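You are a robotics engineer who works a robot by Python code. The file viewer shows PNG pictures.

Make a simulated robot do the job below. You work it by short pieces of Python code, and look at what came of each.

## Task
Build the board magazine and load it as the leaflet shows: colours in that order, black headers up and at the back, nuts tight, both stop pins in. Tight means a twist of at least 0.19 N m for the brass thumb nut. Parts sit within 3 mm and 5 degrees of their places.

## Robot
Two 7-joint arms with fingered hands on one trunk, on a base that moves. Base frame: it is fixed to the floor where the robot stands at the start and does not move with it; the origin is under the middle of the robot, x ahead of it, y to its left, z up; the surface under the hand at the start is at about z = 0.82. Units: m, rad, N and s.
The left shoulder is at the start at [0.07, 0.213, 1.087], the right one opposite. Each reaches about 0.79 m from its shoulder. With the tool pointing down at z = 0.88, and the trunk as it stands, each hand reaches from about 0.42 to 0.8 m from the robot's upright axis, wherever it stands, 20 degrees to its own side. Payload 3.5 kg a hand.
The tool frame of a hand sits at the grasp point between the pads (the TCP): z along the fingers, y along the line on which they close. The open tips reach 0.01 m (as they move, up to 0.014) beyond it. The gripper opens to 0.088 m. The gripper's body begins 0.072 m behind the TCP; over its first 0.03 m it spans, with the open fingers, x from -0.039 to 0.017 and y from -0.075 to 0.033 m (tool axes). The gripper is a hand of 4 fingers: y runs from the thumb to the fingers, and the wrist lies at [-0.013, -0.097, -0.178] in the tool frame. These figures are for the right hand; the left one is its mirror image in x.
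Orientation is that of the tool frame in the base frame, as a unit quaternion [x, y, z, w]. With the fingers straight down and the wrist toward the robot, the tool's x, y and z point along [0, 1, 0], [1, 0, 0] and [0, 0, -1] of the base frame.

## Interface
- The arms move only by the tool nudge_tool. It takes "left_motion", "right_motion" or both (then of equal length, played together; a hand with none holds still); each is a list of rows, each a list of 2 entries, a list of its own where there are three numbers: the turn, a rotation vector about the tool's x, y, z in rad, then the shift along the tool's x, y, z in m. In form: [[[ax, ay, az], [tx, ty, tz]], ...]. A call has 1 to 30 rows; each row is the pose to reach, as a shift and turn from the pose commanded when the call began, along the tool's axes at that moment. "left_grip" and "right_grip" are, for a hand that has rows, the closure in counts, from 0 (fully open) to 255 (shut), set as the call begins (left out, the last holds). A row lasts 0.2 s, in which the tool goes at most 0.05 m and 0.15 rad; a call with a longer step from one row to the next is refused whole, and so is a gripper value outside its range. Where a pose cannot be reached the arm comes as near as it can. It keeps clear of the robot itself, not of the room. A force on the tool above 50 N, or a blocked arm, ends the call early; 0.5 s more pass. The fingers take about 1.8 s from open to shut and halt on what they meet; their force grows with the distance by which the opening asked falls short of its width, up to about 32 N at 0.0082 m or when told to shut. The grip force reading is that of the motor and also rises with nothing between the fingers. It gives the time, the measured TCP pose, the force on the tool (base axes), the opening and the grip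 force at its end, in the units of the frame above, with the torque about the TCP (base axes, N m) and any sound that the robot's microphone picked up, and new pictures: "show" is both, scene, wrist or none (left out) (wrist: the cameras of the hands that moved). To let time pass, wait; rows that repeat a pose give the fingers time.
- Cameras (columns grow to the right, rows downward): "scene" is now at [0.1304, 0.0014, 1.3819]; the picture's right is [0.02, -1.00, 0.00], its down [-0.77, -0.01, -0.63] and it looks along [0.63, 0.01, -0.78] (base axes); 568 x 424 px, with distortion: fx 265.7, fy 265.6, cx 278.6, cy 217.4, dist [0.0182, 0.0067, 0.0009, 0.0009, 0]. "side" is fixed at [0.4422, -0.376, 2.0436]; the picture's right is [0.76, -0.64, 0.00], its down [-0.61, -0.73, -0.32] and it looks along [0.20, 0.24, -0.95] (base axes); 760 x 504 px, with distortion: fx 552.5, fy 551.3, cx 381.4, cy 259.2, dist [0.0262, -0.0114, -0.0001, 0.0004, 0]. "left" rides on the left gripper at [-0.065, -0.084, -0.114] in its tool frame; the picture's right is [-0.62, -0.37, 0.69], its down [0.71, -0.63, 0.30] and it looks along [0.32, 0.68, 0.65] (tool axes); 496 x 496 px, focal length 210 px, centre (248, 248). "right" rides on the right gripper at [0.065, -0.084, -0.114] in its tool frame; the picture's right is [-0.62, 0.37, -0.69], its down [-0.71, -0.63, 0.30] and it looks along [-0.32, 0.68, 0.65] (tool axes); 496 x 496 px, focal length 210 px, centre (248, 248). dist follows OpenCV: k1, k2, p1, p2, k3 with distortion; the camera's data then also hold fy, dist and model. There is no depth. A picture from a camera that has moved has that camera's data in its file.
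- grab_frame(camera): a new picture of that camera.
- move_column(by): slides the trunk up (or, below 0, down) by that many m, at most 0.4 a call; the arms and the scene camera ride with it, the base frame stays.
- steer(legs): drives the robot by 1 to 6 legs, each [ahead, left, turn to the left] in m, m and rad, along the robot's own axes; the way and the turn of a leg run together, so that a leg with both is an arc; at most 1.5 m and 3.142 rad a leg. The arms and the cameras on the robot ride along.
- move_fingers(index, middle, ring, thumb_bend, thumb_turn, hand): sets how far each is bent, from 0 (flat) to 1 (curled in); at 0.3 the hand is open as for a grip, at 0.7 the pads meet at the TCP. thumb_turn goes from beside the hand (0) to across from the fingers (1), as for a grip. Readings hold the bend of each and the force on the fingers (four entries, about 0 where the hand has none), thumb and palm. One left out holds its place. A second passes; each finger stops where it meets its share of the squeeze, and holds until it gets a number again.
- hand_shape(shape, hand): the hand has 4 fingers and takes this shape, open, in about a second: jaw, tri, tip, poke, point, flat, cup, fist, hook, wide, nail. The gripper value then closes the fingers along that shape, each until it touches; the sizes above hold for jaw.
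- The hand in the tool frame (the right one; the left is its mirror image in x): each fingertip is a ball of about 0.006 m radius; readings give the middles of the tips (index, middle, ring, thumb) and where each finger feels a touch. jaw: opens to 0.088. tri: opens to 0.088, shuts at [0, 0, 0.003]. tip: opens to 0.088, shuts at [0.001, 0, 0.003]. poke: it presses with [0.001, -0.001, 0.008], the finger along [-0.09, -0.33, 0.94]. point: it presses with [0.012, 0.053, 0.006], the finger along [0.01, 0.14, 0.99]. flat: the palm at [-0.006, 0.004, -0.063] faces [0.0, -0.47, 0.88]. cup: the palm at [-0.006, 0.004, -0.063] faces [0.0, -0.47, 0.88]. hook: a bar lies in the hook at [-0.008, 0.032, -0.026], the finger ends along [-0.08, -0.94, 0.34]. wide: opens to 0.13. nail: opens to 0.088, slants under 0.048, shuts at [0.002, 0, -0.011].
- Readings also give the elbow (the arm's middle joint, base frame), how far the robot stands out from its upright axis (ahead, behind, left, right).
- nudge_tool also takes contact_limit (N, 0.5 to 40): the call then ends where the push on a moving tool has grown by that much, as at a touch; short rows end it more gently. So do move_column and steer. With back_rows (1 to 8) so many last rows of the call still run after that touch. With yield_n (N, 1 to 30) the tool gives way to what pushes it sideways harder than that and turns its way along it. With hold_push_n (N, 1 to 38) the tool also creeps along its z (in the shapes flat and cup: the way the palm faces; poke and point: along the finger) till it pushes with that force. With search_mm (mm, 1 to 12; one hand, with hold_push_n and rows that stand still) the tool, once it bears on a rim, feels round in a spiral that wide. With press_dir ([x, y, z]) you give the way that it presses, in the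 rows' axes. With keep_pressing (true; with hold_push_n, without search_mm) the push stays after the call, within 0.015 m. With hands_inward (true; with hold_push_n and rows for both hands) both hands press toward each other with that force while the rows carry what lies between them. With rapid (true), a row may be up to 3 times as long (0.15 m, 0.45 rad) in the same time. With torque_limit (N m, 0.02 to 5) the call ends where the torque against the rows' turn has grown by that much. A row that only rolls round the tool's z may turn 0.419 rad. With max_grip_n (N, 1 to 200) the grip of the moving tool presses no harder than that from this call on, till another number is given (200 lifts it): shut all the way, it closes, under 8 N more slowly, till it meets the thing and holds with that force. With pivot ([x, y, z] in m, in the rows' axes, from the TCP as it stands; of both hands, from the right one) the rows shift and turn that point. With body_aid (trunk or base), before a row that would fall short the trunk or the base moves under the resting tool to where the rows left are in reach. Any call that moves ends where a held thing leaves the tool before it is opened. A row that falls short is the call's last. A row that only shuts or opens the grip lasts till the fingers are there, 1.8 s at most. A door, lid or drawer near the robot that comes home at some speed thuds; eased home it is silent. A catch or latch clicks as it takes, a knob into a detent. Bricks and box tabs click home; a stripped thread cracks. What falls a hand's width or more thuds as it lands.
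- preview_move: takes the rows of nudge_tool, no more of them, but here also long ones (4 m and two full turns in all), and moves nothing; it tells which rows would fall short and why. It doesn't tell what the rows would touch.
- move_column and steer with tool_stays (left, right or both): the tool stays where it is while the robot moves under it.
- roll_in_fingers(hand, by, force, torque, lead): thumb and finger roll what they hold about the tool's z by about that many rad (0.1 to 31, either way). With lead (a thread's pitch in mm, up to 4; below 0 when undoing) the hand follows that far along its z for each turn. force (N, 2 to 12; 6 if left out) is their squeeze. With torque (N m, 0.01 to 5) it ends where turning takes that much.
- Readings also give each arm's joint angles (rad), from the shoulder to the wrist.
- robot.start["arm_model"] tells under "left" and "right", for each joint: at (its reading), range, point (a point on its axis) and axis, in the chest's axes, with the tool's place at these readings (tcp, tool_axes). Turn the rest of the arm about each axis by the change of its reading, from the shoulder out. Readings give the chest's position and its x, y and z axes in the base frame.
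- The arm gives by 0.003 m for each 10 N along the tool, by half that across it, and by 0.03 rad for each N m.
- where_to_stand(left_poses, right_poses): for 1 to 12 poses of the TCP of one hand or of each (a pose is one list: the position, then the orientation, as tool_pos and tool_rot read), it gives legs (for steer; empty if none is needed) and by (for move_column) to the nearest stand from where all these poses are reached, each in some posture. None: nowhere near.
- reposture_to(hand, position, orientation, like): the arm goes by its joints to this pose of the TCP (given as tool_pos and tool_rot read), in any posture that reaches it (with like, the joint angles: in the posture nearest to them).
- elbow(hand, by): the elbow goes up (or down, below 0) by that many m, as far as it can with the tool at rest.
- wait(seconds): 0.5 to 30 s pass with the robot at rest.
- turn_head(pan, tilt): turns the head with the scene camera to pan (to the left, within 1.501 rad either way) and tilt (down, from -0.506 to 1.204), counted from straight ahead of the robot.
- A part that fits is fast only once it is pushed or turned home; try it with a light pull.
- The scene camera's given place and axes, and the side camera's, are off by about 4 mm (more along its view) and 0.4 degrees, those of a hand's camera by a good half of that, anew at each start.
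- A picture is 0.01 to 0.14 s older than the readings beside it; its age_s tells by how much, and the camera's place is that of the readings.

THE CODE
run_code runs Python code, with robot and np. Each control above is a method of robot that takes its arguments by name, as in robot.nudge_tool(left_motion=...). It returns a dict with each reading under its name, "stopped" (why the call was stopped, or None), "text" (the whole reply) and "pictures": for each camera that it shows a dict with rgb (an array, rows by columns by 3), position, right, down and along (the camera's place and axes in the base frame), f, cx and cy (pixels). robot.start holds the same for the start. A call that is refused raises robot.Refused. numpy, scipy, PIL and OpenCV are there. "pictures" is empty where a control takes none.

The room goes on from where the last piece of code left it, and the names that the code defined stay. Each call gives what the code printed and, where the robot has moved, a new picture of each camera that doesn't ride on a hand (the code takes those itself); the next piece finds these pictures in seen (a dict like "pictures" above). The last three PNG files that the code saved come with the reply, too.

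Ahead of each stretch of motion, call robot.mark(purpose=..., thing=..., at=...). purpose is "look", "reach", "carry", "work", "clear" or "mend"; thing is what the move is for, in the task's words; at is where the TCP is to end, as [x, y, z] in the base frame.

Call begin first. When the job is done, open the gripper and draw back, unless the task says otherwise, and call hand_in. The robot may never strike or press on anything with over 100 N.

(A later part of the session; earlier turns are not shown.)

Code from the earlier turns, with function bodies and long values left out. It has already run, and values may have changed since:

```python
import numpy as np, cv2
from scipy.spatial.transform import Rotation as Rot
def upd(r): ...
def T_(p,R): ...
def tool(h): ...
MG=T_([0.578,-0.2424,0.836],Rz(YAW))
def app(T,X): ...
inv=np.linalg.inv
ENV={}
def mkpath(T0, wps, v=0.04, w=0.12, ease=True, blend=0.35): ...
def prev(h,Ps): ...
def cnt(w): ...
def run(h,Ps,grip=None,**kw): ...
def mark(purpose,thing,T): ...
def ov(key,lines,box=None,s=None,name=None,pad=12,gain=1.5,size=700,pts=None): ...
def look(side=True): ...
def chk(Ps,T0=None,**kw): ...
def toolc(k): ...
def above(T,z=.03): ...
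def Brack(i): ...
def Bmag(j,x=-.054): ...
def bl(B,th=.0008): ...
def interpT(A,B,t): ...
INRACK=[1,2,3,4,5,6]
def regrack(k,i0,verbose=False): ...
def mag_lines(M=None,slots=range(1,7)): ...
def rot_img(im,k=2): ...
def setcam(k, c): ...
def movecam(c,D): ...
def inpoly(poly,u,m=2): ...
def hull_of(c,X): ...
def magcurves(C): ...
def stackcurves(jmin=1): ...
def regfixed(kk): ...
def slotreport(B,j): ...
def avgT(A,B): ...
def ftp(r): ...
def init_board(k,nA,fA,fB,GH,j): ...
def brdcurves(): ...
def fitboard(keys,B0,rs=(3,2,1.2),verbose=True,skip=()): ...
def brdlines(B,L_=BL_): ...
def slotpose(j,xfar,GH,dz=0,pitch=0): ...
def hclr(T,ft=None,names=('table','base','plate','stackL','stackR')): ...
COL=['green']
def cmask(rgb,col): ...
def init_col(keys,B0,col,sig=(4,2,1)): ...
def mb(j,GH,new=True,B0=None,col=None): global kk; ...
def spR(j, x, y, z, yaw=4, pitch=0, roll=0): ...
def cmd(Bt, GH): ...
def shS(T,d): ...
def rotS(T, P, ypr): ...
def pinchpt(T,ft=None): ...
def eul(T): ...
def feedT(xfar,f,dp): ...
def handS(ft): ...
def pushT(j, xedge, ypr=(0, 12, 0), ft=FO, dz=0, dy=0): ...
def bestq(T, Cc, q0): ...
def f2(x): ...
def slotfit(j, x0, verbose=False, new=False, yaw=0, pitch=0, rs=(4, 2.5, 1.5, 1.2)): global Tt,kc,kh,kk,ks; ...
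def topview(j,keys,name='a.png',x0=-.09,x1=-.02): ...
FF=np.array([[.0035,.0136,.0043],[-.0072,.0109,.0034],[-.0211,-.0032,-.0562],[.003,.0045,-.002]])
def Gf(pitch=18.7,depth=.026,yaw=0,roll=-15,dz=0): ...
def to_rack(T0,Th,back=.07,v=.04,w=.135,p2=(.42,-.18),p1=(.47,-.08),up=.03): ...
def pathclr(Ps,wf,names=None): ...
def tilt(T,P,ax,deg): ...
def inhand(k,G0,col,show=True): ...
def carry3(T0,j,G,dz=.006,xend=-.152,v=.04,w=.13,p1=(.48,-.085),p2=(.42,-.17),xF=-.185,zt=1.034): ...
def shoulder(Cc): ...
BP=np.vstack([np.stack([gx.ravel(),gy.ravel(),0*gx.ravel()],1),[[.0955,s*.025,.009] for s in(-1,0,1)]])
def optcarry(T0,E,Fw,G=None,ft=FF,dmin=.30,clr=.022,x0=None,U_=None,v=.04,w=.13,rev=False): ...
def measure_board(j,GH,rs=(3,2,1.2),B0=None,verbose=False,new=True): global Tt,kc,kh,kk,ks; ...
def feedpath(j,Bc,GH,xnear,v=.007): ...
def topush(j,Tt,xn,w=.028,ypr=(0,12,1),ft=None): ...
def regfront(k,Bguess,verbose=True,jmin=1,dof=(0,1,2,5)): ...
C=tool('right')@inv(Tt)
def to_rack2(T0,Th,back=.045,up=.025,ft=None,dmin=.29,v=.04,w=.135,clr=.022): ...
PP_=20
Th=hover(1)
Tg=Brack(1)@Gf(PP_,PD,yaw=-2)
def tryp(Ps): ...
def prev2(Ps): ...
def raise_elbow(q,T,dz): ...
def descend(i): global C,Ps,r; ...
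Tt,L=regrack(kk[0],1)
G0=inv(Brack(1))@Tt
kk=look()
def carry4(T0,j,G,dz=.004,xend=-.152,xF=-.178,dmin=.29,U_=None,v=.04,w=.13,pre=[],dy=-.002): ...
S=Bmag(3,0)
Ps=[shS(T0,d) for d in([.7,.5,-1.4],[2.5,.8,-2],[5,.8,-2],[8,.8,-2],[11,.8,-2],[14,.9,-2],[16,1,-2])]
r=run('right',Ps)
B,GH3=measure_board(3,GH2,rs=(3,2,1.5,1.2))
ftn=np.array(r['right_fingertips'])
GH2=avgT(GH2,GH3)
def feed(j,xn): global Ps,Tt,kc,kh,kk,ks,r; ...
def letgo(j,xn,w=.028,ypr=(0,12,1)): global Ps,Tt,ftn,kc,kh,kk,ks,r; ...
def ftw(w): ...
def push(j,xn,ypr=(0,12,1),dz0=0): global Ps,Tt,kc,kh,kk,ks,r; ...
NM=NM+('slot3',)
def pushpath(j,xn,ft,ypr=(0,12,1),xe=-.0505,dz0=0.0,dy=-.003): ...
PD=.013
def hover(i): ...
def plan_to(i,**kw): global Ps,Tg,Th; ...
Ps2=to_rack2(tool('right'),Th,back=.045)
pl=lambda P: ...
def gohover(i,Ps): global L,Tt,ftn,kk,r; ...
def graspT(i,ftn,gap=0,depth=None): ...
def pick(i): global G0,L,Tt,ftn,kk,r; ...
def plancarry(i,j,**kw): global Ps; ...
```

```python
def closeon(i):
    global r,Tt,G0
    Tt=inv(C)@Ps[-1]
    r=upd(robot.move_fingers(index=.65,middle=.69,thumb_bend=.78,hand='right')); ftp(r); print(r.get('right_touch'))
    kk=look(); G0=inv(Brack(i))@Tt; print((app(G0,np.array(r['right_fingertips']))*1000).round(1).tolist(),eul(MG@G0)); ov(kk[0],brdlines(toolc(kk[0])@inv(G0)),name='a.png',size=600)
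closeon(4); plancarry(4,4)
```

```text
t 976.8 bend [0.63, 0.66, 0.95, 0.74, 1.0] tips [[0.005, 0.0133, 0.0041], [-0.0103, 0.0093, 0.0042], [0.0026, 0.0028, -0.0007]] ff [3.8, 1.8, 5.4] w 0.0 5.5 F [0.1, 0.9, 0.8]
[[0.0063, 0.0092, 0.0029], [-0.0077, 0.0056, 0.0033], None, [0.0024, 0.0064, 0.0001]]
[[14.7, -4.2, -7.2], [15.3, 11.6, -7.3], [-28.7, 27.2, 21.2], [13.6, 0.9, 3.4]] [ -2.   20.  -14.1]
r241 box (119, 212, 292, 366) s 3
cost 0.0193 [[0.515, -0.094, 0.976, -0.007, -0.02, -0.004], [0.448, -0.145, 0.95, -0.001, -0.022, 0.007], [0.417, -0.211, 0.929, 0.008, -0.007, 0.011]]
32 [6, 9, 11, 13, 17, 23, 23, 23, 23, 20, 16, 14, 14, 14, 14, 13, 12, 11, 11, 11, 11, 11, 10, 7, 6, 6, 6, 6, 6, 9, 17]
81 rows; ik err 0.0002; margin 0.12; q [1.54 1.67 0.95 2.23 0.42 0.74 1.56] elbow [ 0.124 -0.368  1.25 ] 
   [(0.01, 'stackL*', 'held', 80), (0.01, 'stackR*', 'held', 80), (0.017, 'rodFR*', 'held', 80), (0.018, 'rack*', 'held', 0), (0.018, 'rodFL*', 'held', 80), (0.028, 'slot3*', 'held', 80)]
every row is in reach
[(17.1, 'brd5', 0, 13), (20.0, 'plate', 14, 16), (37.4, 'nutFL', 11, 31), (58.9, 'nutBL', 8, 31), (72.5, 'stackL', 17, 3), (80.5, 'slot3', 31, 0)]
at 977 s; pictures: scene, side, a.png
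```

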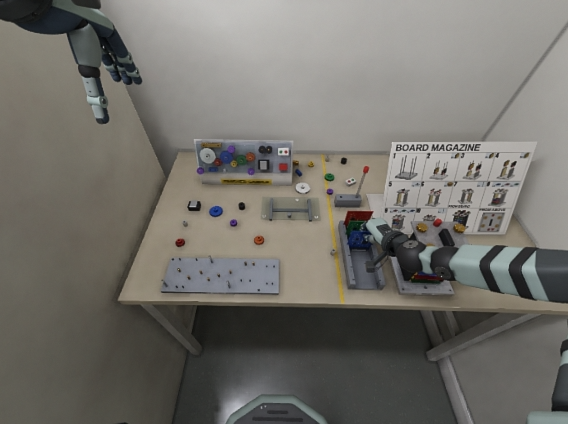

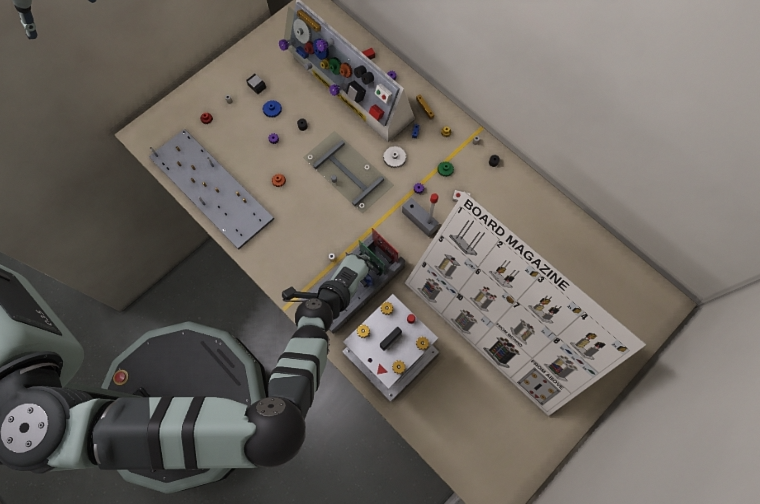

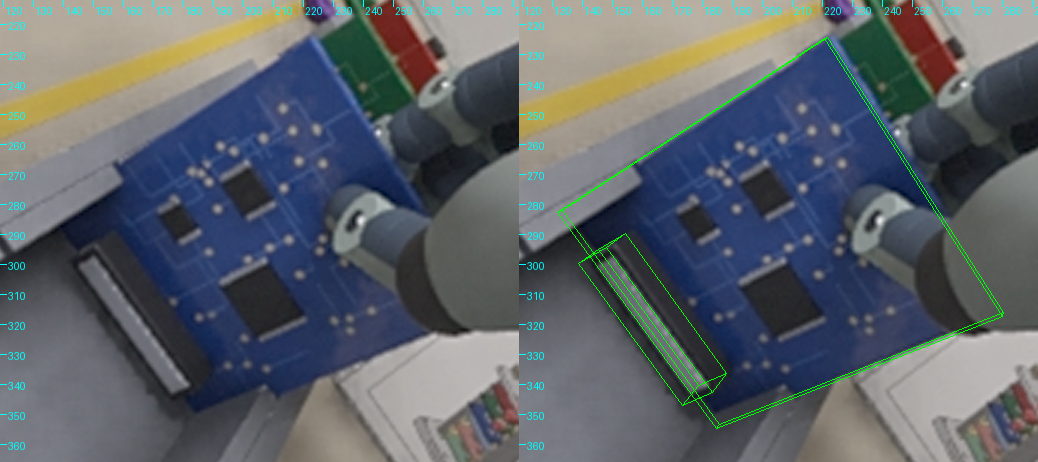

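```python
def plancarry(i,j,lift=.075,**kw):
    global Ps
    ENV.pop('brd%d'%i,None)
    if i in INRACK: INRACK.remove(i)
    T0=tool('right'); Pl=[above(T0,l/1000) for l in(3,10,22,39)]
    Ps=Pl+carry4(Pl[-1],j,G0,U_=above(T0,lift),dz=.005,w=.141,**kw); print(len(Ps),max(Rot.from_matrix(a[:3,:3].T@b[:3,:3]).magnitude() for a,b in zip(Ps[:-1],Ps[1:])))
    chk(Ps[4:],T0=Ps[3],held=app(inv(G0),BP),w=.002,nofing=True); prev('right',Ps); pathclr(Ps,lambda i:FF)
plancarry(4,4)
def docarry(j):
    global r,S,B,GH2
    mark('carry',COL[0]+' board',Ps[-1]); r=run('right',Ps); ftp(r); print(r.get('right_touch')); S=Bmag(j,0)
    B,GH2=mb(j,T_([.014,0,0],np.eye(3))@T_([0,0,0],Rot.from_euler('YX',[-4,-4],degrees=True).as_matrix())@T_([-.014,0,0],np.eye(3))@G0); print(eul(MG@GH2),(app(GH2,np.array(r['right_fingertips']))*1000).round(1).tolist())
if len(Ps)<=30: docarry(4)
```

```text
cost 0.0193 [[0.515, -0.094, 0.976, -0.007, -0.02, -0.004], [0.448, -0.145, 0.95, -0.001, -0.022, 0.007], [0.417, -0.211, 0.929, 0.008, -0.007, 0.011]]
29 0.13757363107963133
75 rows; ik err 0.0002; margin 0.12; q [1.54 1.67 0.95 2.23 0.42 0.74 1.56] elbow [ 0.124 -0.368  1.25 ] 
   [(0.01, 'stackL*', 'held', 74), (0.01, 'stackR*', 'held', 74), (0.016, 'rack*', 'held', 0), (0.017, 'rodFR*', 'held', 74), (0.018, 'rodFL*', 'held', 74), (0.028, 'slot3*', 'held', 74)]
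every row is in reach
[(17.1, 'brd5', 0, 13), (19.2, 'plate', 12, 16), (37.5, 'nutFL', 11, 16), (62.9, 'nutBL', 6, 31), (72.0, 'stackL', 15, 3), (80.5, 'slot3', 28, 0)]
t 983.1 stopped: None | pos [0.4419, -0.2545, 0.9306] F [0.1, -0.2, -0.5] M [0.01, 0.02, 0.03] w 0.0 ff 8.4
  q [1.525, 1.682, 0.96, 2.231, 0.424, 0.723, 1.555] elbow [0.1185, -0.3691, 1.2489] chest [0.0269, 0.1338, 1.2674] fingers [5.1, 3.6, 0.1, 0.0, 8.3, 0.0]
  extra {'right_touch': [[0.0074, 0.0099, 0.0035], [-0.0091, 0.0043, 0.0025], None, [0.0003, 0.0073, -0.0001]], "right joints allow a turn about the tool's z of": [2.618, -0.349]}
  err mm [ 0.6867 -2.1109  0.2904] deg [0.3075 0.1221 0.1124]
t 983.1 bend [0.63, 0.67, 0.95, 0.76, 1.0] tips [[0.0064, 0.0125, 0.0036], [-0.0103, 0.0093, 0.0042], [0.0026, 0.0028, -0.0007]] ff [5.1, 3.6, 8.3] w 0.0 8.4 F [0.1, -0.2, -0.5]
[[0.0074, 0.0099, 0.0035], [-0.0091, 0.0043, 0.0025], None, [0.0003, 0.0073, -0.0001]]
far L [-54.9  38.3   3.8] far R [-52.4 -41.5  -1.3] near L [-154.7   34.9    8.3] near R [-152.3  -44.9    3.3] roll,pitch,yaw deg [3.54 2.66 1.87]
far L [-53.3  39.4  -0.8] far R [-50.7 -40.5  -3.3] near L [-153.1   36.     4.1] near R [-150.5  -43.9    1.5] roll,pitch,yaw deg [1.76 2.83 1.91]
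far L [-53.6  39.3  -0.7] far R [-51.1 -40.6  -2.7] near L [-153.4   36.1    4.5] near R [-150.9  -43.9    2.5] roll,pitch,yaw deg [1.39 3.01 1.8 ]
change in hand: pos mm [ 1.8   0.89 -2.71] rot deg [-1.96  0.29 -0.07]
[ -4.2  17.1 -15.4] [[15.6, -4.9, -5.1], [17.0, 12.0, -6.8], [-25.8, 29.7, 18.8], [14.4, 1.6, 4.1]]
at 983 s; pictures: scene, side, a.png
```

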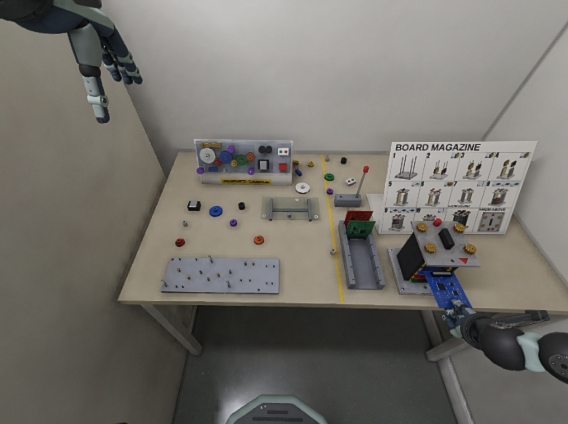

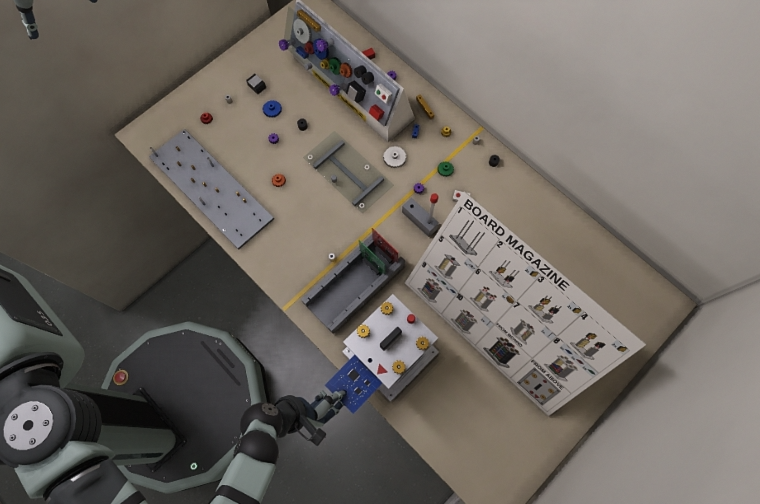

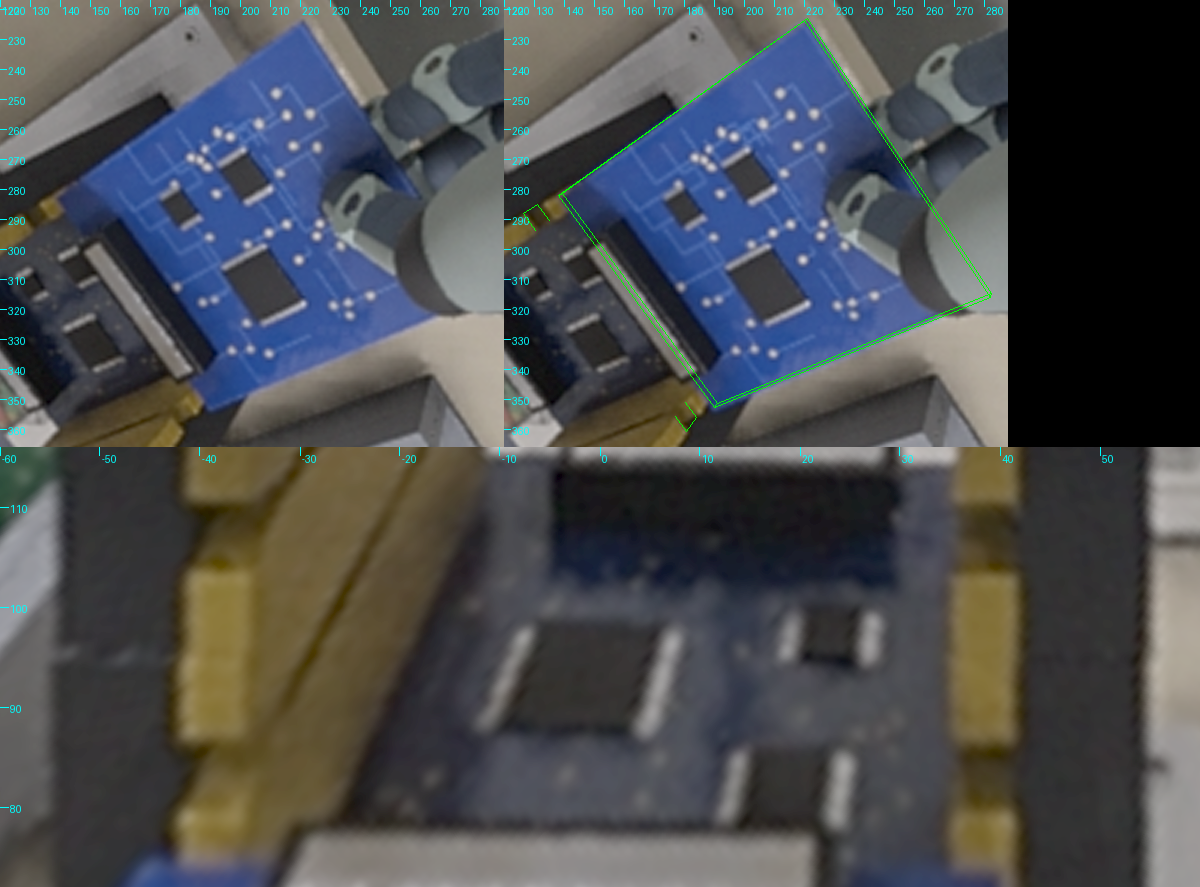

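```python
def approach(j,y,z,yaw=2):
    global r,B,GH3,Ps
    Ps=mkpath(tool('right'),[cmd(spR(j,-44.3,y,z,yaw,1,0),GH2)],v=.003,w=.025); mark('carry',COL[0]+' board',Ps[-1]); r=run('right',Ps); ftp(r)
    B,GH3=measure_board(j,GH2,rs=(3,2,1.5,1.2))
approach(4,-39.5,-1)
```

```text
t 984.2 stopped: None | pos [0.4474, -0.251, 0.9265] F [-1.0, -0.1, -1.1] M [0.0, 0.01, 0.0] w 0.0 ff 8.7
  q [1.503, 1.653, 0.916, 2.22, 0.295, 0.766, 1.491] elbow [0.1284, -0.3645, 1.2504] chest [0.0261, 0.1334, 1.2671] fingers [5.2, 3.6, 0.0, 0.1, 8.3, 0.0]
  extra {'right_touch': [[0.0065, 0.0102, 0.0025], [-0.0098, 0.005, 0.0024], None, [0.0012, 0.0066, 0.0003]], "right joints allow a turn about the tool's z of": [1.745, -0.349]}
  err mm [-0.5662  1.9472 -2.112 ] deg [ 0.2193 -0.0807 -0.4238]
t 984.2 bend [0.63, 0.67, 0.95, 0.76, 1.0] tips [[0.0064, 0.0125, 0.0036], [-0.0103, 0.0093, 0.0042], [0.0026, 0.0028, -0.0007]] ff [5.2, 3.6, 8.3] w 0.0 8.7 F [-1.0, -0.1, -1.1]
far L [-48.3  40.7  -1.2] far R [-45.2 -39.2  -2.1] near L [-148.2   36.8   -0. ] near R [-145.1  -43.1   -0.9] roll,pitch,yaw deg [0.65 0.68 2.24]
far L [-48.5  40.6  -1.3] far R [-45.7 -39.3  -1.6] near L [-148.4   37.1    0.4] near R [-145.6  -42.8   -0. ] roll,pitch,yaw deg [0.25 0.94 2.  ]
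change in hand: pos mm [ 0.22  0.08 -0.39] rot deg [ 0.19 -0.03  0.07]
at 984 s; pictures: scene, side, a.png
```

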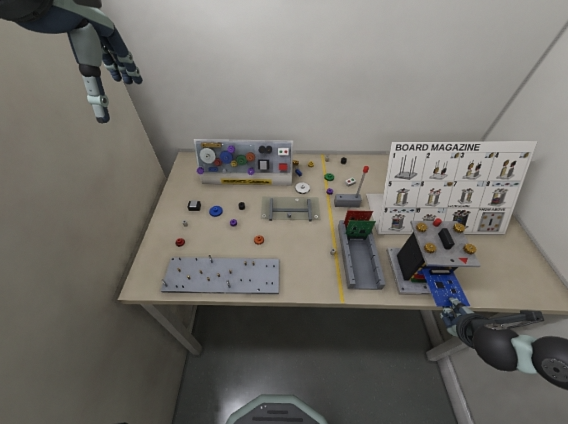

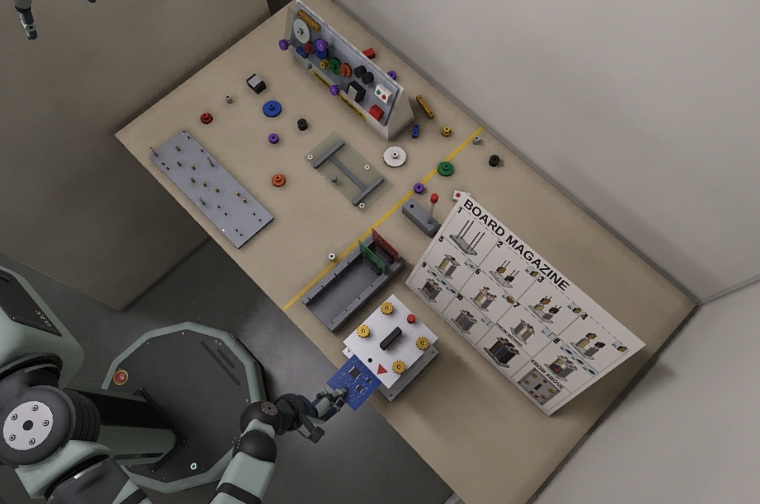

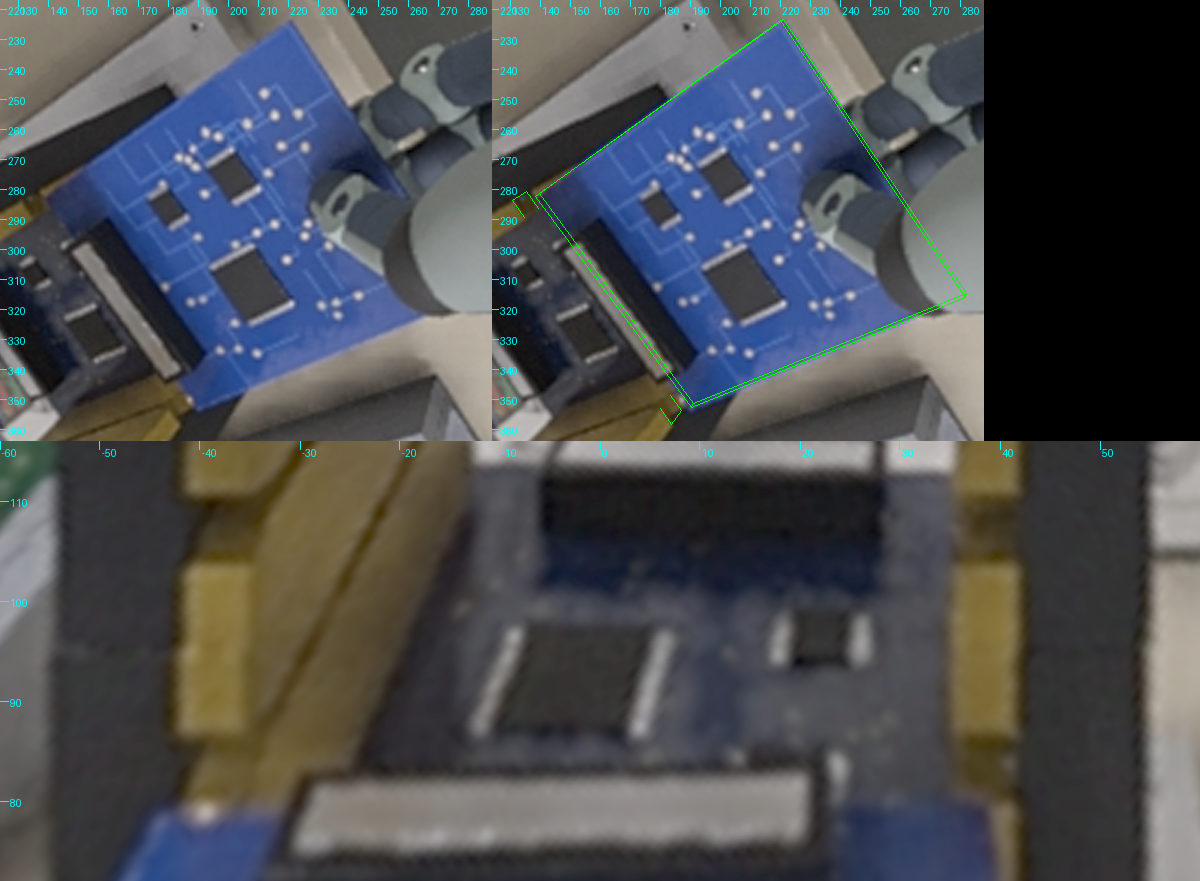

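```python
def enter(j,dy,dz):
    global r,B,GH3,GH2,Ps,ftn
    GH2=avgT(GH2,GH3); T0=tool('right')
    Ps=[shS(T0,[x,dy*f,dz*f]) for x,f in((.7,.7),(2.5,1),(5,1),(8,1),(11,1),(14,1),(16,1))]
    mark('carry',COL[0]+' board',Ps[-1]); r=run('right',Ps); ftp(r)
    B,GH3=measure_board(j,GH2,rs=(3,2,1.5,1.2)); ftn=np.array(r['right_fingertips'])
enter(4,-.4,.7)
for xn in(-.095,-.09,-.085):
    W=feedpath(4,Tt@inv(GH2),GH2,xn); print(xn,hclr(W[-1],ftn,NM),hclr(W[-1],ftw(.028),NM),hclr(W[-1],ftw(.022),NM))
for w in(.028,.022,.018):
    for p in(12,6,0): print(w,p,hclr(pushT(4,-.051,(0,p,1),ft=ftw(w),dy=-.003),ftw(w),NM))
```

```text
t 986.1 stopped: None | pos [0.4638, -0.2505, 0.9277] F [-0.1, 0.2, 0.7] M [-0.01, 0.02, 0.0] w 0.0 ff 7.6
  q [1.525, 1.6, 0.934, 2.182, 0.354, 0.756, 1.557] elbow [0.1448, -0.3655, 1.2488] chest [0.0261, 0.1334, 1.2671] fingers [4.4, 3.3, 0.1, 0.0, 7.2, 0.0]
  extra {'right_touch': [[0.0074, 0.0101, 0.0032], [-0.0077, 0.005, 0.0023], None, [0.0021, 0.0064, 0.0002]], "right joints allow a turn about the tool's z of": [1.745, -0.349]}
  err mm [ 0.4145 -0.2897  0.5   ] deg [-0. -0.  0.]
t 986.1 bend [0.63, 0.67, 0.95, 0.75, 1.0] tips [[0.0064, 0.0125, 0.0036], [-0.0093, 0.0087, 0.0044], [0.0026, 0.0028, -0.0007]] ff [4.4, 3.3, 7.2] w 0.0 7.6 F [-0.1, 0.2, 0.7]
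far L [-31.1  40.6  -0.8] far R [-28.7 -39.4  -0.2] near L [-131.    37.7    2.6] near R [-128.6  -42.2    3.2] roll,pitch,yaw deg [-0.46  1.94  1.66]
far L [-31.2  40.7  -0.8] far R [-28.8 -39.3  -0. ] near L [-131.1   37.7    2.5] near R [-128.7  -42.3    3.2] roll,pitch,yaw deg [-0.56  1.85  1.74]
change in hand: pos mm [-0.01 -0.2   0.35] rot deg [-0.87  1.09 -0.14]
-0.095 [(24.7, 'slot3', 10), (28.9, 'plate', 24)] [(19.8, 'plate', 22), (23.7, 'slot3', 10)] [(21.9, 'plate', 22), (23.9, 'slot3', 10)]
-0.09 [(20.8, 'slot3', 10), (24.6, 'plate', 24)] [(17.3, 'plate', 22), (19.0, 'slot3', 10)] [(19.4, 'plate', 22), (19.4, 'slot3', 10)]
-0.085 [(17.4, 'slot3', 10), (20.6, 'plate', 24)] [(14.4, 'slot3', 10), (15.3, 'plate', 23)] [(15.0, 'slot3', 10), (16.7, 'plate', 23)]
0.028 12 [(-0.1, 'plate', 23), (16.4, 'slot3', 11)]
0.028 6 [(3.3, 'plate', 22), (15.7, 'slot3', 11)]
0.028 0 [(6.7, 'plate', 21), (14.7, 'slot3', 12)]
0.022 12 [(4.1, 'plate', 23), (16.1, 'slot3', 11)]
0.022 6 [(8.4, 'plate', 22), (15.4, 'slot3', 11)]
0.022 0 [(11.6, 'plate', 22), (14.0, 'slot3', 12)]
0.018 12 [(6.7, 'plate', 24), (15.9, 'slot3', 11)]
0.018 6 [(11.4, 'plate', 23), (15.0, 'slot3', 12)]
0.018 0 [(13.6, 'slot3', 12), (14.9, 'plate', 22)]
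at 986 s; pictures: scene, side, a.png
```

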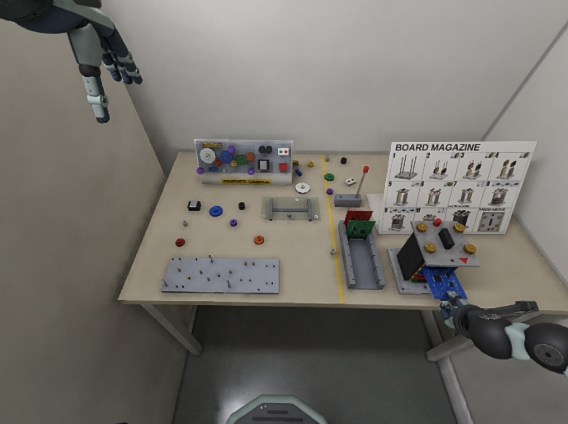

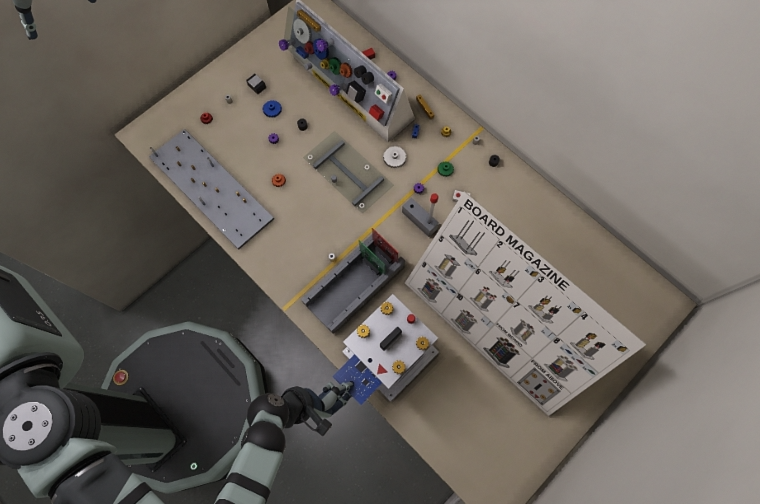

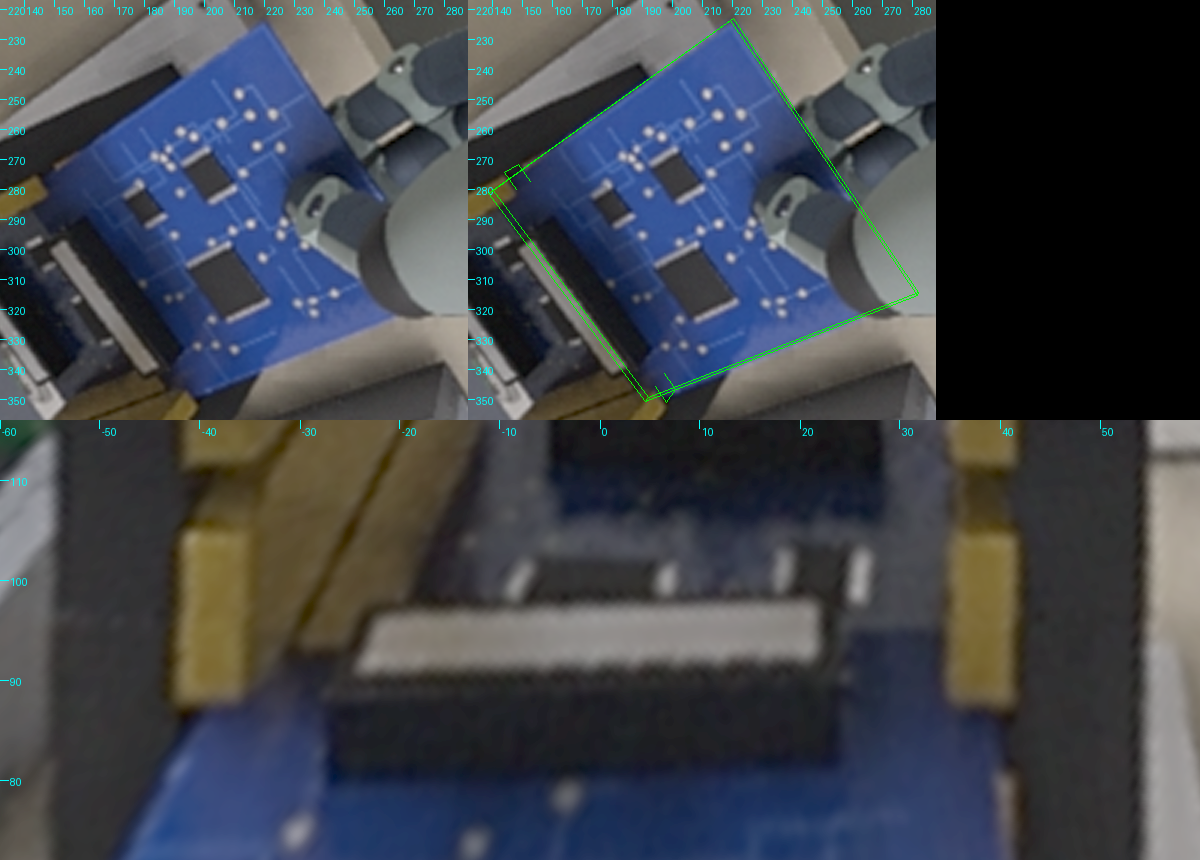

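```python
GH2=GH3
if feed(4,-.085): letgo(4,-.085,w=.022,ypr=(1,1,1))
```

```text
every row is in reach
t 988.2 stopped: None | pos [0.5066, -0.2443, 0.926] F [-0.2, -0.6, 1.4] M [-0.05, 0.06, -0.02] w 0.0 ff 9.2
  q [1.541, 1.438, 0.935, 2.063, 0.37, 0.754, 1.689] elbow [0.1914, -0.356, 1.249] chest [0.0262, 0.1336, 1.2671] fingers [3.8, 4.8, 0.0, 0.0, 9.5, 0.0]
  extra {'right_touch': [[0.007, 0.0103, 0.0024], [-0.0087, 0.0055, 0.0029], None, [0.0021, 0.0086, -0.0009]], "right joints allow a turn about the tool's z of": [1.745, -1.92]}
  err mm [-1.7512  1.1544  1.0807] deg [-0.2986 -0.1322  0.2274]
t 988.2 bend [0.62, 0.66, 0.95, 0.75, 1.0] tips [[0.0065, 0.0137, 0.0031], [-0.0093, 0.0087, 0.0044], [0.0036, 0.0038, -0.0018]] ff [3.8, 4.8, 9.5] w 0.0 9.2 F [-0.2, -0.6, 1.4]
far L [15.3 41.  -0.3] far R [ 14.9 -39.    0.4] near L [-84.7  41.4  -0.2] near R [-85.1 -38.6   0.6] roll,pitch,yaw deg [-0.55  0.07 -0.27]
[(14.4, 'slot3', 0, 10), (18.5, 'plate', 0, 23)]
every row is in reach
t 992.0 stopped: None | pos [0.4777, -0.2563, 0.9359] F [-0.1, -0.3, 0.3] M [0.0, 0.02, 0.0] w 0.022 ff 0.0
  q [1.422, 1.648, 0.763, 2.053, -0.314, 0.361, 1.388] elbow [0.1259, -0.3668, 1.2442] chest [0.0259, 0.1334, 1.2671] fingers [0.1, 0.0, 0.1, 0.0, 0.0, 0.1]
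  extra {"right joints allow a turn about the tool's z of": [1.222, -0.873]}
  err mm [ 0.9306 -2.4794 -1.2948] deg [ 0.0499 -0.0388 -0.0242]
t 992.0 bend [0.6, 0.6, 0.95, 0.6, 1.0] tips [[0.0077, 0.017, 0.0039], [-0.0069, 0.0177, 0.0029], [0.0004, -0.0163, 0.0019]] ff [0.1, 0.0, 0.0] w 0.022 0.0 F [-0.1, -0.3, 0.3]
[[-96.3, -9.5, -1.9], [-97.7, 5.1, -2.2], [-145.9, 17.5, 22.2], [-98.0, -3.0, 31.6]] [1.3 0.8 1.3] [ 0.5508  2.3227 -0.2989]
at 992 s; pictures: scene, side, b.png, a.png
```

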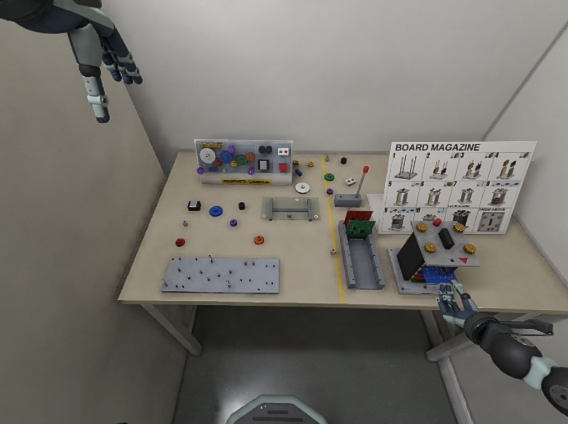

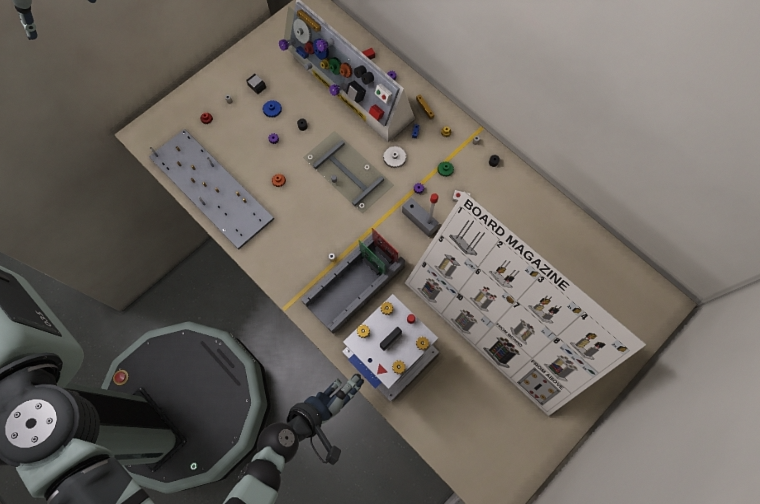

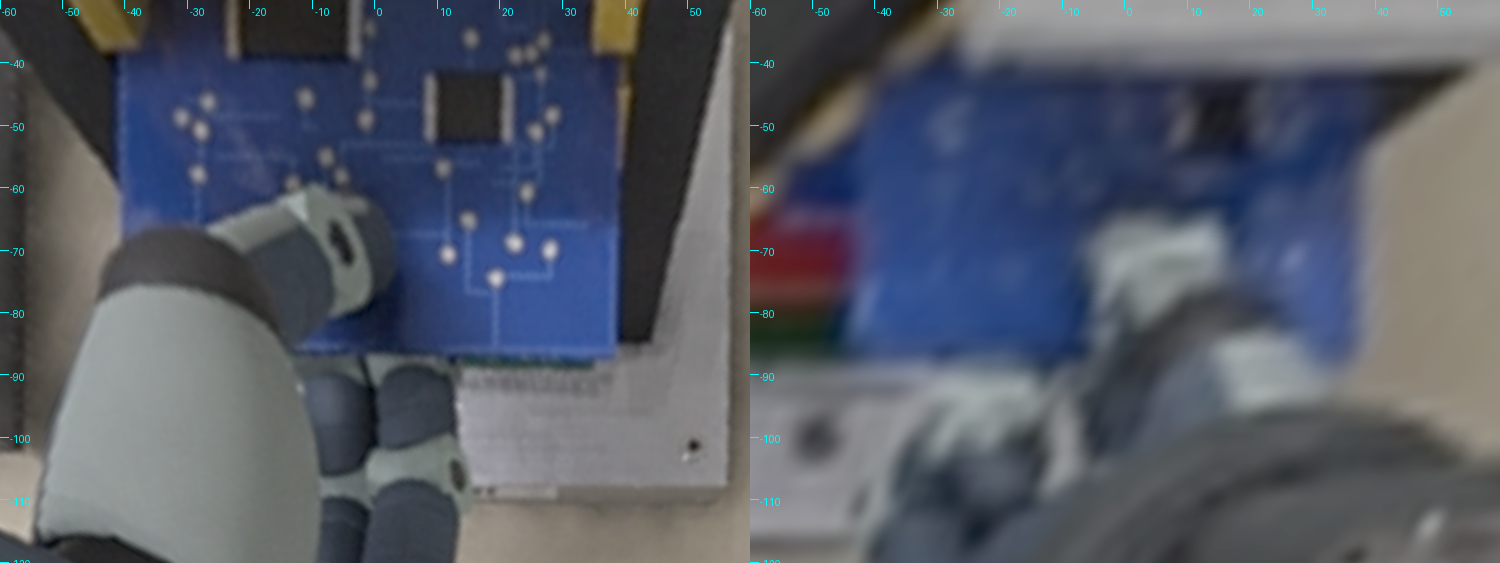

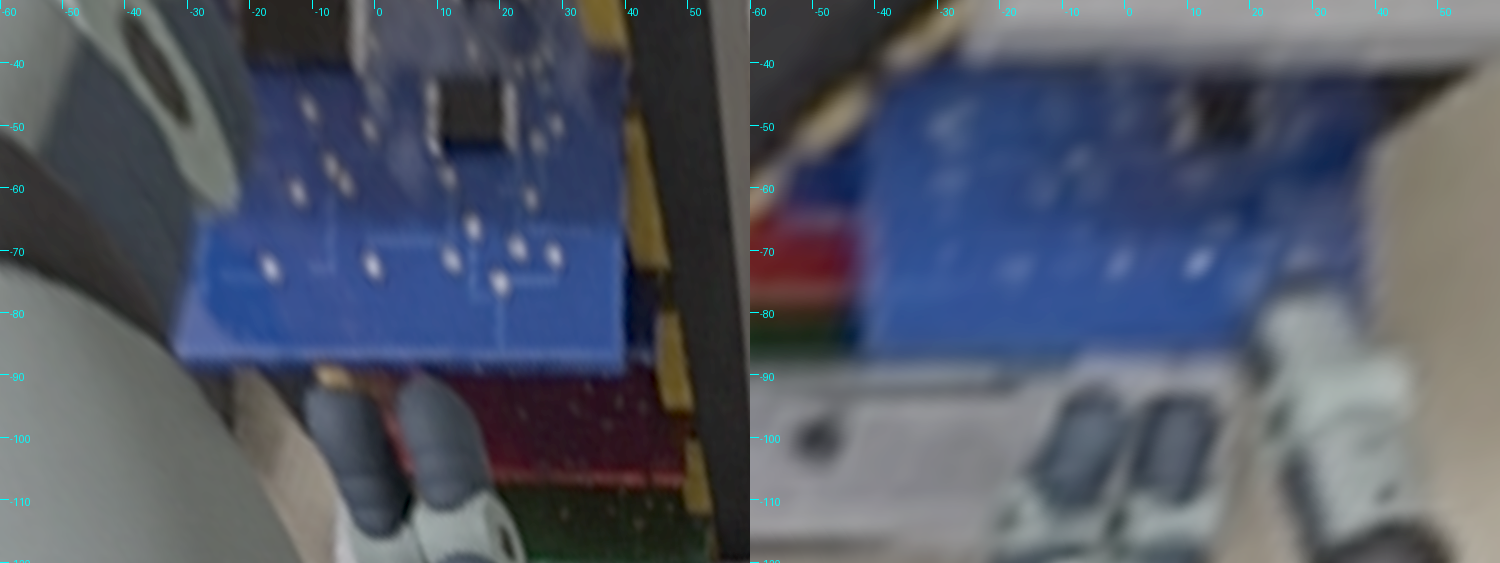

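```python
push(4,-.086,ypr=(0,1,1),dz0=-.0008)
```

```text
[(10.6, 'plate', 9, 22), (13.9, 'slot3', 9, 12)]
every row is in reach
t 994.8 stopped: stopped in row 10 (right hand): the force on the tool changed by as much as was asked; the commanded pose now lies on the row's line, as far along as the tool got | pos [0.5159, -0.2528, 0.9378] F [-1.3, -0.6, -0.1] M [0.02, 0.0, 0.0] w 0.0219 ff 0.0
  q [1.468, 1.541, 0.791, 1.976, -0.241, 0.4, 1.503] elbow [0.1576, -0.3634, 1.241] chest [0.026, 0.1334, 1.2671] fingers [0.7, 0.0, 0.1, 0.0, 0.1, 0.1]
  extra {'right_touch': [[0.0046, 0.0185, 0.0099], None, None, None], "right joints allow a turn about the tool's z of": [1.222, -0.873], 'stopped in row 10 (right hand)': "the force on the tool changed by as much as was asked; the commanded pose now lies on the row's line, as far along as the tool got"}
  err mm [-2.0688  1.0593 -0.3695] deg [0.4196 0.0497 0.3504]
t 994.8 bend [0.6, 0.6, 0.95, 0.6, 1.0] tips [[0.0077, 0.017, 0.0039], [-0.0069, 0.0177, 0.0029], [0.0004, -0.0163, 0.0019]] ff [0.7, 0.0, 0.1] w 0.0219 0.0 F [-1.3, -0.6, -0.1]
[[0.0046, 0.0185, 0.0099], None, None, None]
[[-57.2, -9.6, 3.3], [-58.3, 5.0, 2.9], [-106.3, 18.3, 27.4], [-58.7, -3.1, 36.7]] [0.3 0.9 1.3]
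at 995 s; pictures: scene, side, a.png
```

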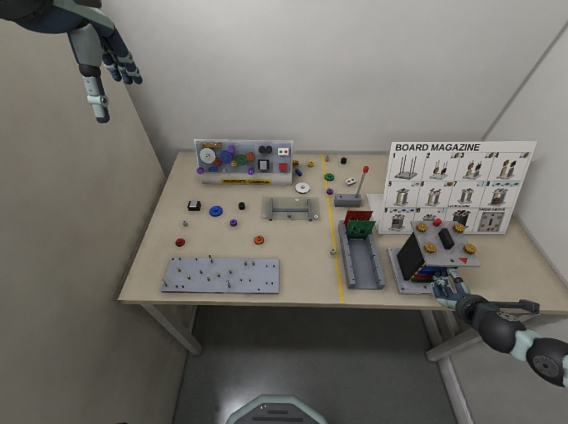

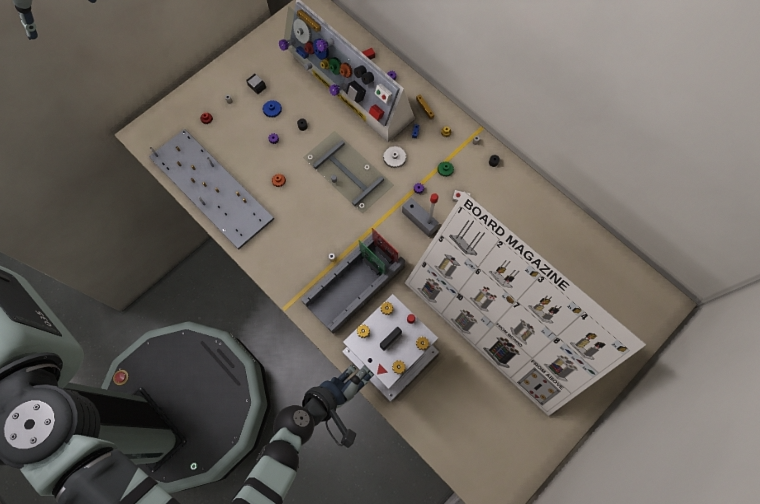

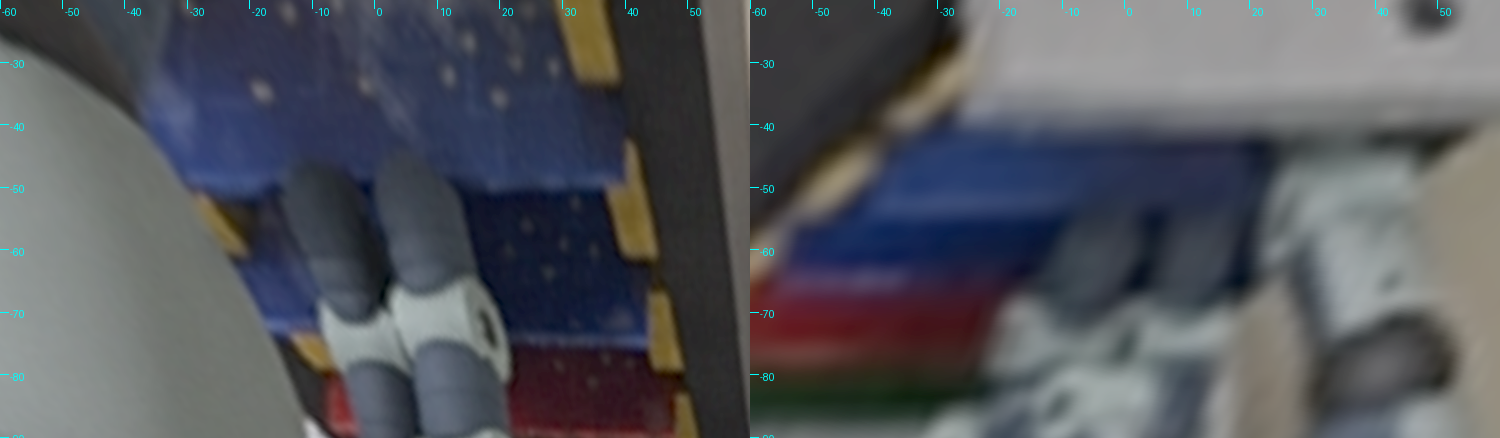

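```python
ENV['slot4']=(inv(Bmag(4,-.053)@T_([.05,0,0],np.eye(3))),np.array([.05,.04,.0008])); NM=NM+('slot4','handle','nutFL','nutFR','rodFL','rodFR')
PD=.0105; COL[0]='green'; Th=hover(5); Tg=Brack(5)@Gf(PP_,PD,yaw=-2)
Ps2=to_rack2(tool('right'),Th,back=.045); print(len(Ps2)); chk(Ps2+mkpath(Th,[Tg],v=.02),w=.02,nofing=True); pathclr(Ps2,lambda i:ftw(.02)); prev2(Ps2[1::2]+[Tg,above(Tg,.12)])
G5=Gf(16,.013,yaw=-4,roll=-16)
for j in(5,6):
    for xn in(-.11,-.105,-.1,-.095,-.09,-.085): T=Bmag(j,xn)@G5; print(j,xn,hclr(T,FF,NM)[0],hclr(T,ftw(.022),NM)[0],hclr(T,ftw(.05),NM)[0],hclr(T,ftw(.088),NM)[0])
    for p in(-5,0,5,10): print(j,p,hclr(pushT(j,-.051,(0,p,1),ft=ftw(.088),dy=-.002),ftw(.088),NM))
```

```text
cost 0.0209 [[0.56, -0.08, 0.974, -0.001, -0.001, -0.001], [0.475, -0.106, 0.967, -0.002, -0.005, -0.014], [0.455, -0.172, 0.955, -0.0, 0.001, -0.005]]
27
93 rows; ik err 0.0002; margin 0.24; q [ 1.6   0.76  0.73  1.48 -0.14  0.39 -1.24] elbow [ 0.35  -0.246  1.252] 
   [(0.022, 'plate', 'hand', 52), (0.028, 'nutFL', 'hand', 56), (0.04, 'rodFL', 'hand', 57), (0.042, 'nutBL', 'hand', 91), (0.043, 'stackL', 'hand', 55), (0.044, 'brd5', 'hand', 92)]
[(15.9, 'brd5', 26, 20), (17.1, 'plate', 0, 21), (17.8, 'slot4', 0, 0), (30.1, 'nutFL', 18, 32), (30.5, 'brd6', 26, 10), (48.5, 'nutBL', 21, 32)]
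15 every row is in reach
5 -0.11 (33.0, 'plate', 21) (15.2, 'plate', 20) (5.8, 'plate', 20) (4.3, 'plate', 20)
5 -0.105 (29.2, 'plate', 21) (11.7, 'plate', 20) (0.8, 'plate', 20) (1.3, 'plate', 20)
5 -0.1 (25.7, 'plate', 22) (9.0, 'plate', 20) (-3.8, 'plate', 20) (0.6, 'plate', 20)
5 -0.095 (21.5, 'plate', 22) (4.8, 'plate', 21) (-5.4, 'plate', 20) (0.6, 'plate', 20)
5 -0.09 (17.5, 'plate', 22) (0.9, 'plate', 21) (-6.3, 'plate', 21) (0.6, 'plate', 20)
5 -0.085 (13.4, 'plate', 23) (-1.6, 'plate', 21) (-11.3, 'plate', 21) (0.6, 'plate', 20)
5 -5 [(16.9, 'plate', 30), (17.0, 'slot4', 11)]
5 0 [(13.6, 'plate', 30), (17.1, 'slot4', 10)]
5 5 [(10.4, 'plate', 30), (17.1, 'slot4', 10)]
5 10 [(7.1, 'plate', 30), (17.1, 'slot4', 10)]
6 -0.11 (21.6, 'plate', 20) (9.8, 'plate', 20) (11.9, 'plate', 20) (25.7, 'plate', 20)
6 -0.105 (16.8, 'plate', 20) (4.9, 'plate', 20) (9.0, 'plate', 20) (24.8, 'plate', 20)
6 -0.1 (12.2, 'plate', 20) (-0.1, 'plate', 20) (7.2, 'plate', 20) (24.6, 'plate', 20)
6 -0.095 (7.8, 'plate', 20) (-4.8, 'plate', 20) (7.0, 'plate', 20) (24.6, 'plate', 20)
6 -0.09 (3.9, 'plate', 21) (-5.8, 'plate', 20) (7.0, 'plate', 20) (22.9, 'nutFL', 20)
6 -0.085 (-0.9, 'plate', 21) (-5.8, 'plate', 20) (7.0, 'plate', 20) (20.5, 'nutFL', 20)
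6 -5 [(5.5, 'plate', 0), (24.0, 'stackR', 0)]
6 0 [(5.5, 'plate', 0), (24.0, 'stackR', 0)]
6 5 [(4.9, 'plate', 2), (24.0, 'stackR', 0)]
6 10 [(3.6, 'plate', 2), (24.0, 'stackR', 0)]
at 995 s; pictures: scene, side
```

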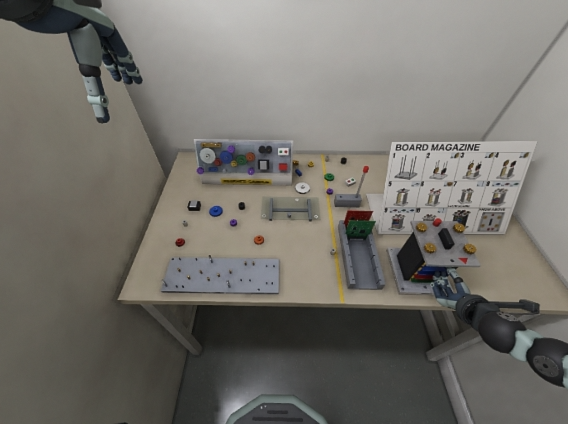

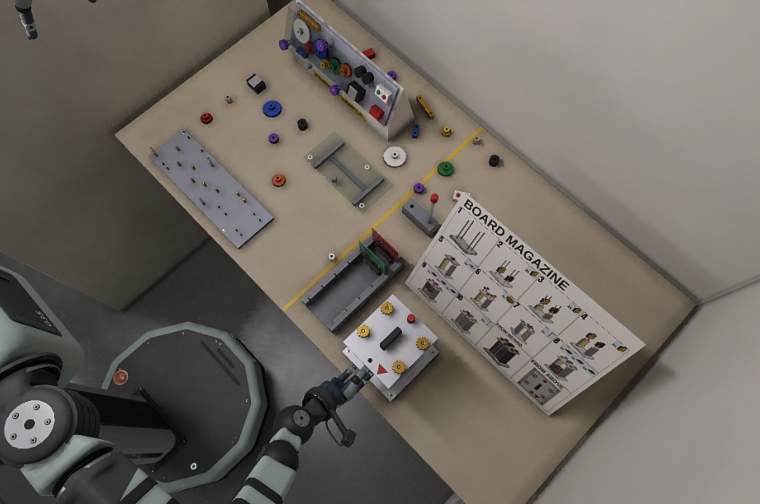

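```python
gohover(5,Ps2)
```

```text
t 1000.7 stopped: None | pos [0.669, -0.0708, 0.9509] F [0.2, 0.6, 1.1] M [-0.04, -0.02, 0.0] w 0.0192 ff 0.1
  q [1.714, 0.799, 0.731, 1.571, -0.044, 0.4, -1.225] elbow [0.3426, -0.254, 1.2795] chest [0.0281, 0.1339, 1.268] fingers [0.0, 0.0, 0.0, 0.0, 0.0, 0.1]
  extra {"right joints allow a turn about the tool's z of": [2.094, -1.92]}
  err mm [-1.0852  0.6592 -0.4591] deg [-0.3165  0.087  -0.2689]
t 1000.7 bend [0.62, 0.62, 0.95, 0.61, 1.0] tips [[0.0066, 0.0147, 0.003], [-0.008, 0.0151, 0.0029], [-0.0001, -0.0164, 0.0024]] ff [0.0, 0.0, 0.0] w 0.0192 0.1 F [0.2, 0.6, 1.1]
r248 {'t5': (7, 0.03, 0.05), 'l5': (8, 0.04, 0.08), 'r5': (6, 0.03, 0.21), 't6': (6, -0.05, 0.12), 'l6': (6, -0.05, 0.15)}
sd [0.3  0.16 0.35 3.8  5.39 4.8 ]
[[-26.8, -6.3, -8.5], [-28.0, 7.7, -12.3], [-66.5, 26.7, 20.7], [-16.8, 7.9, 18.2]] [ 0.3783 -0.4286 -1.5682]
r248 box (122, 228, 257, 361) s 5
at 1001 s; pictures: scene, side, a.png
```

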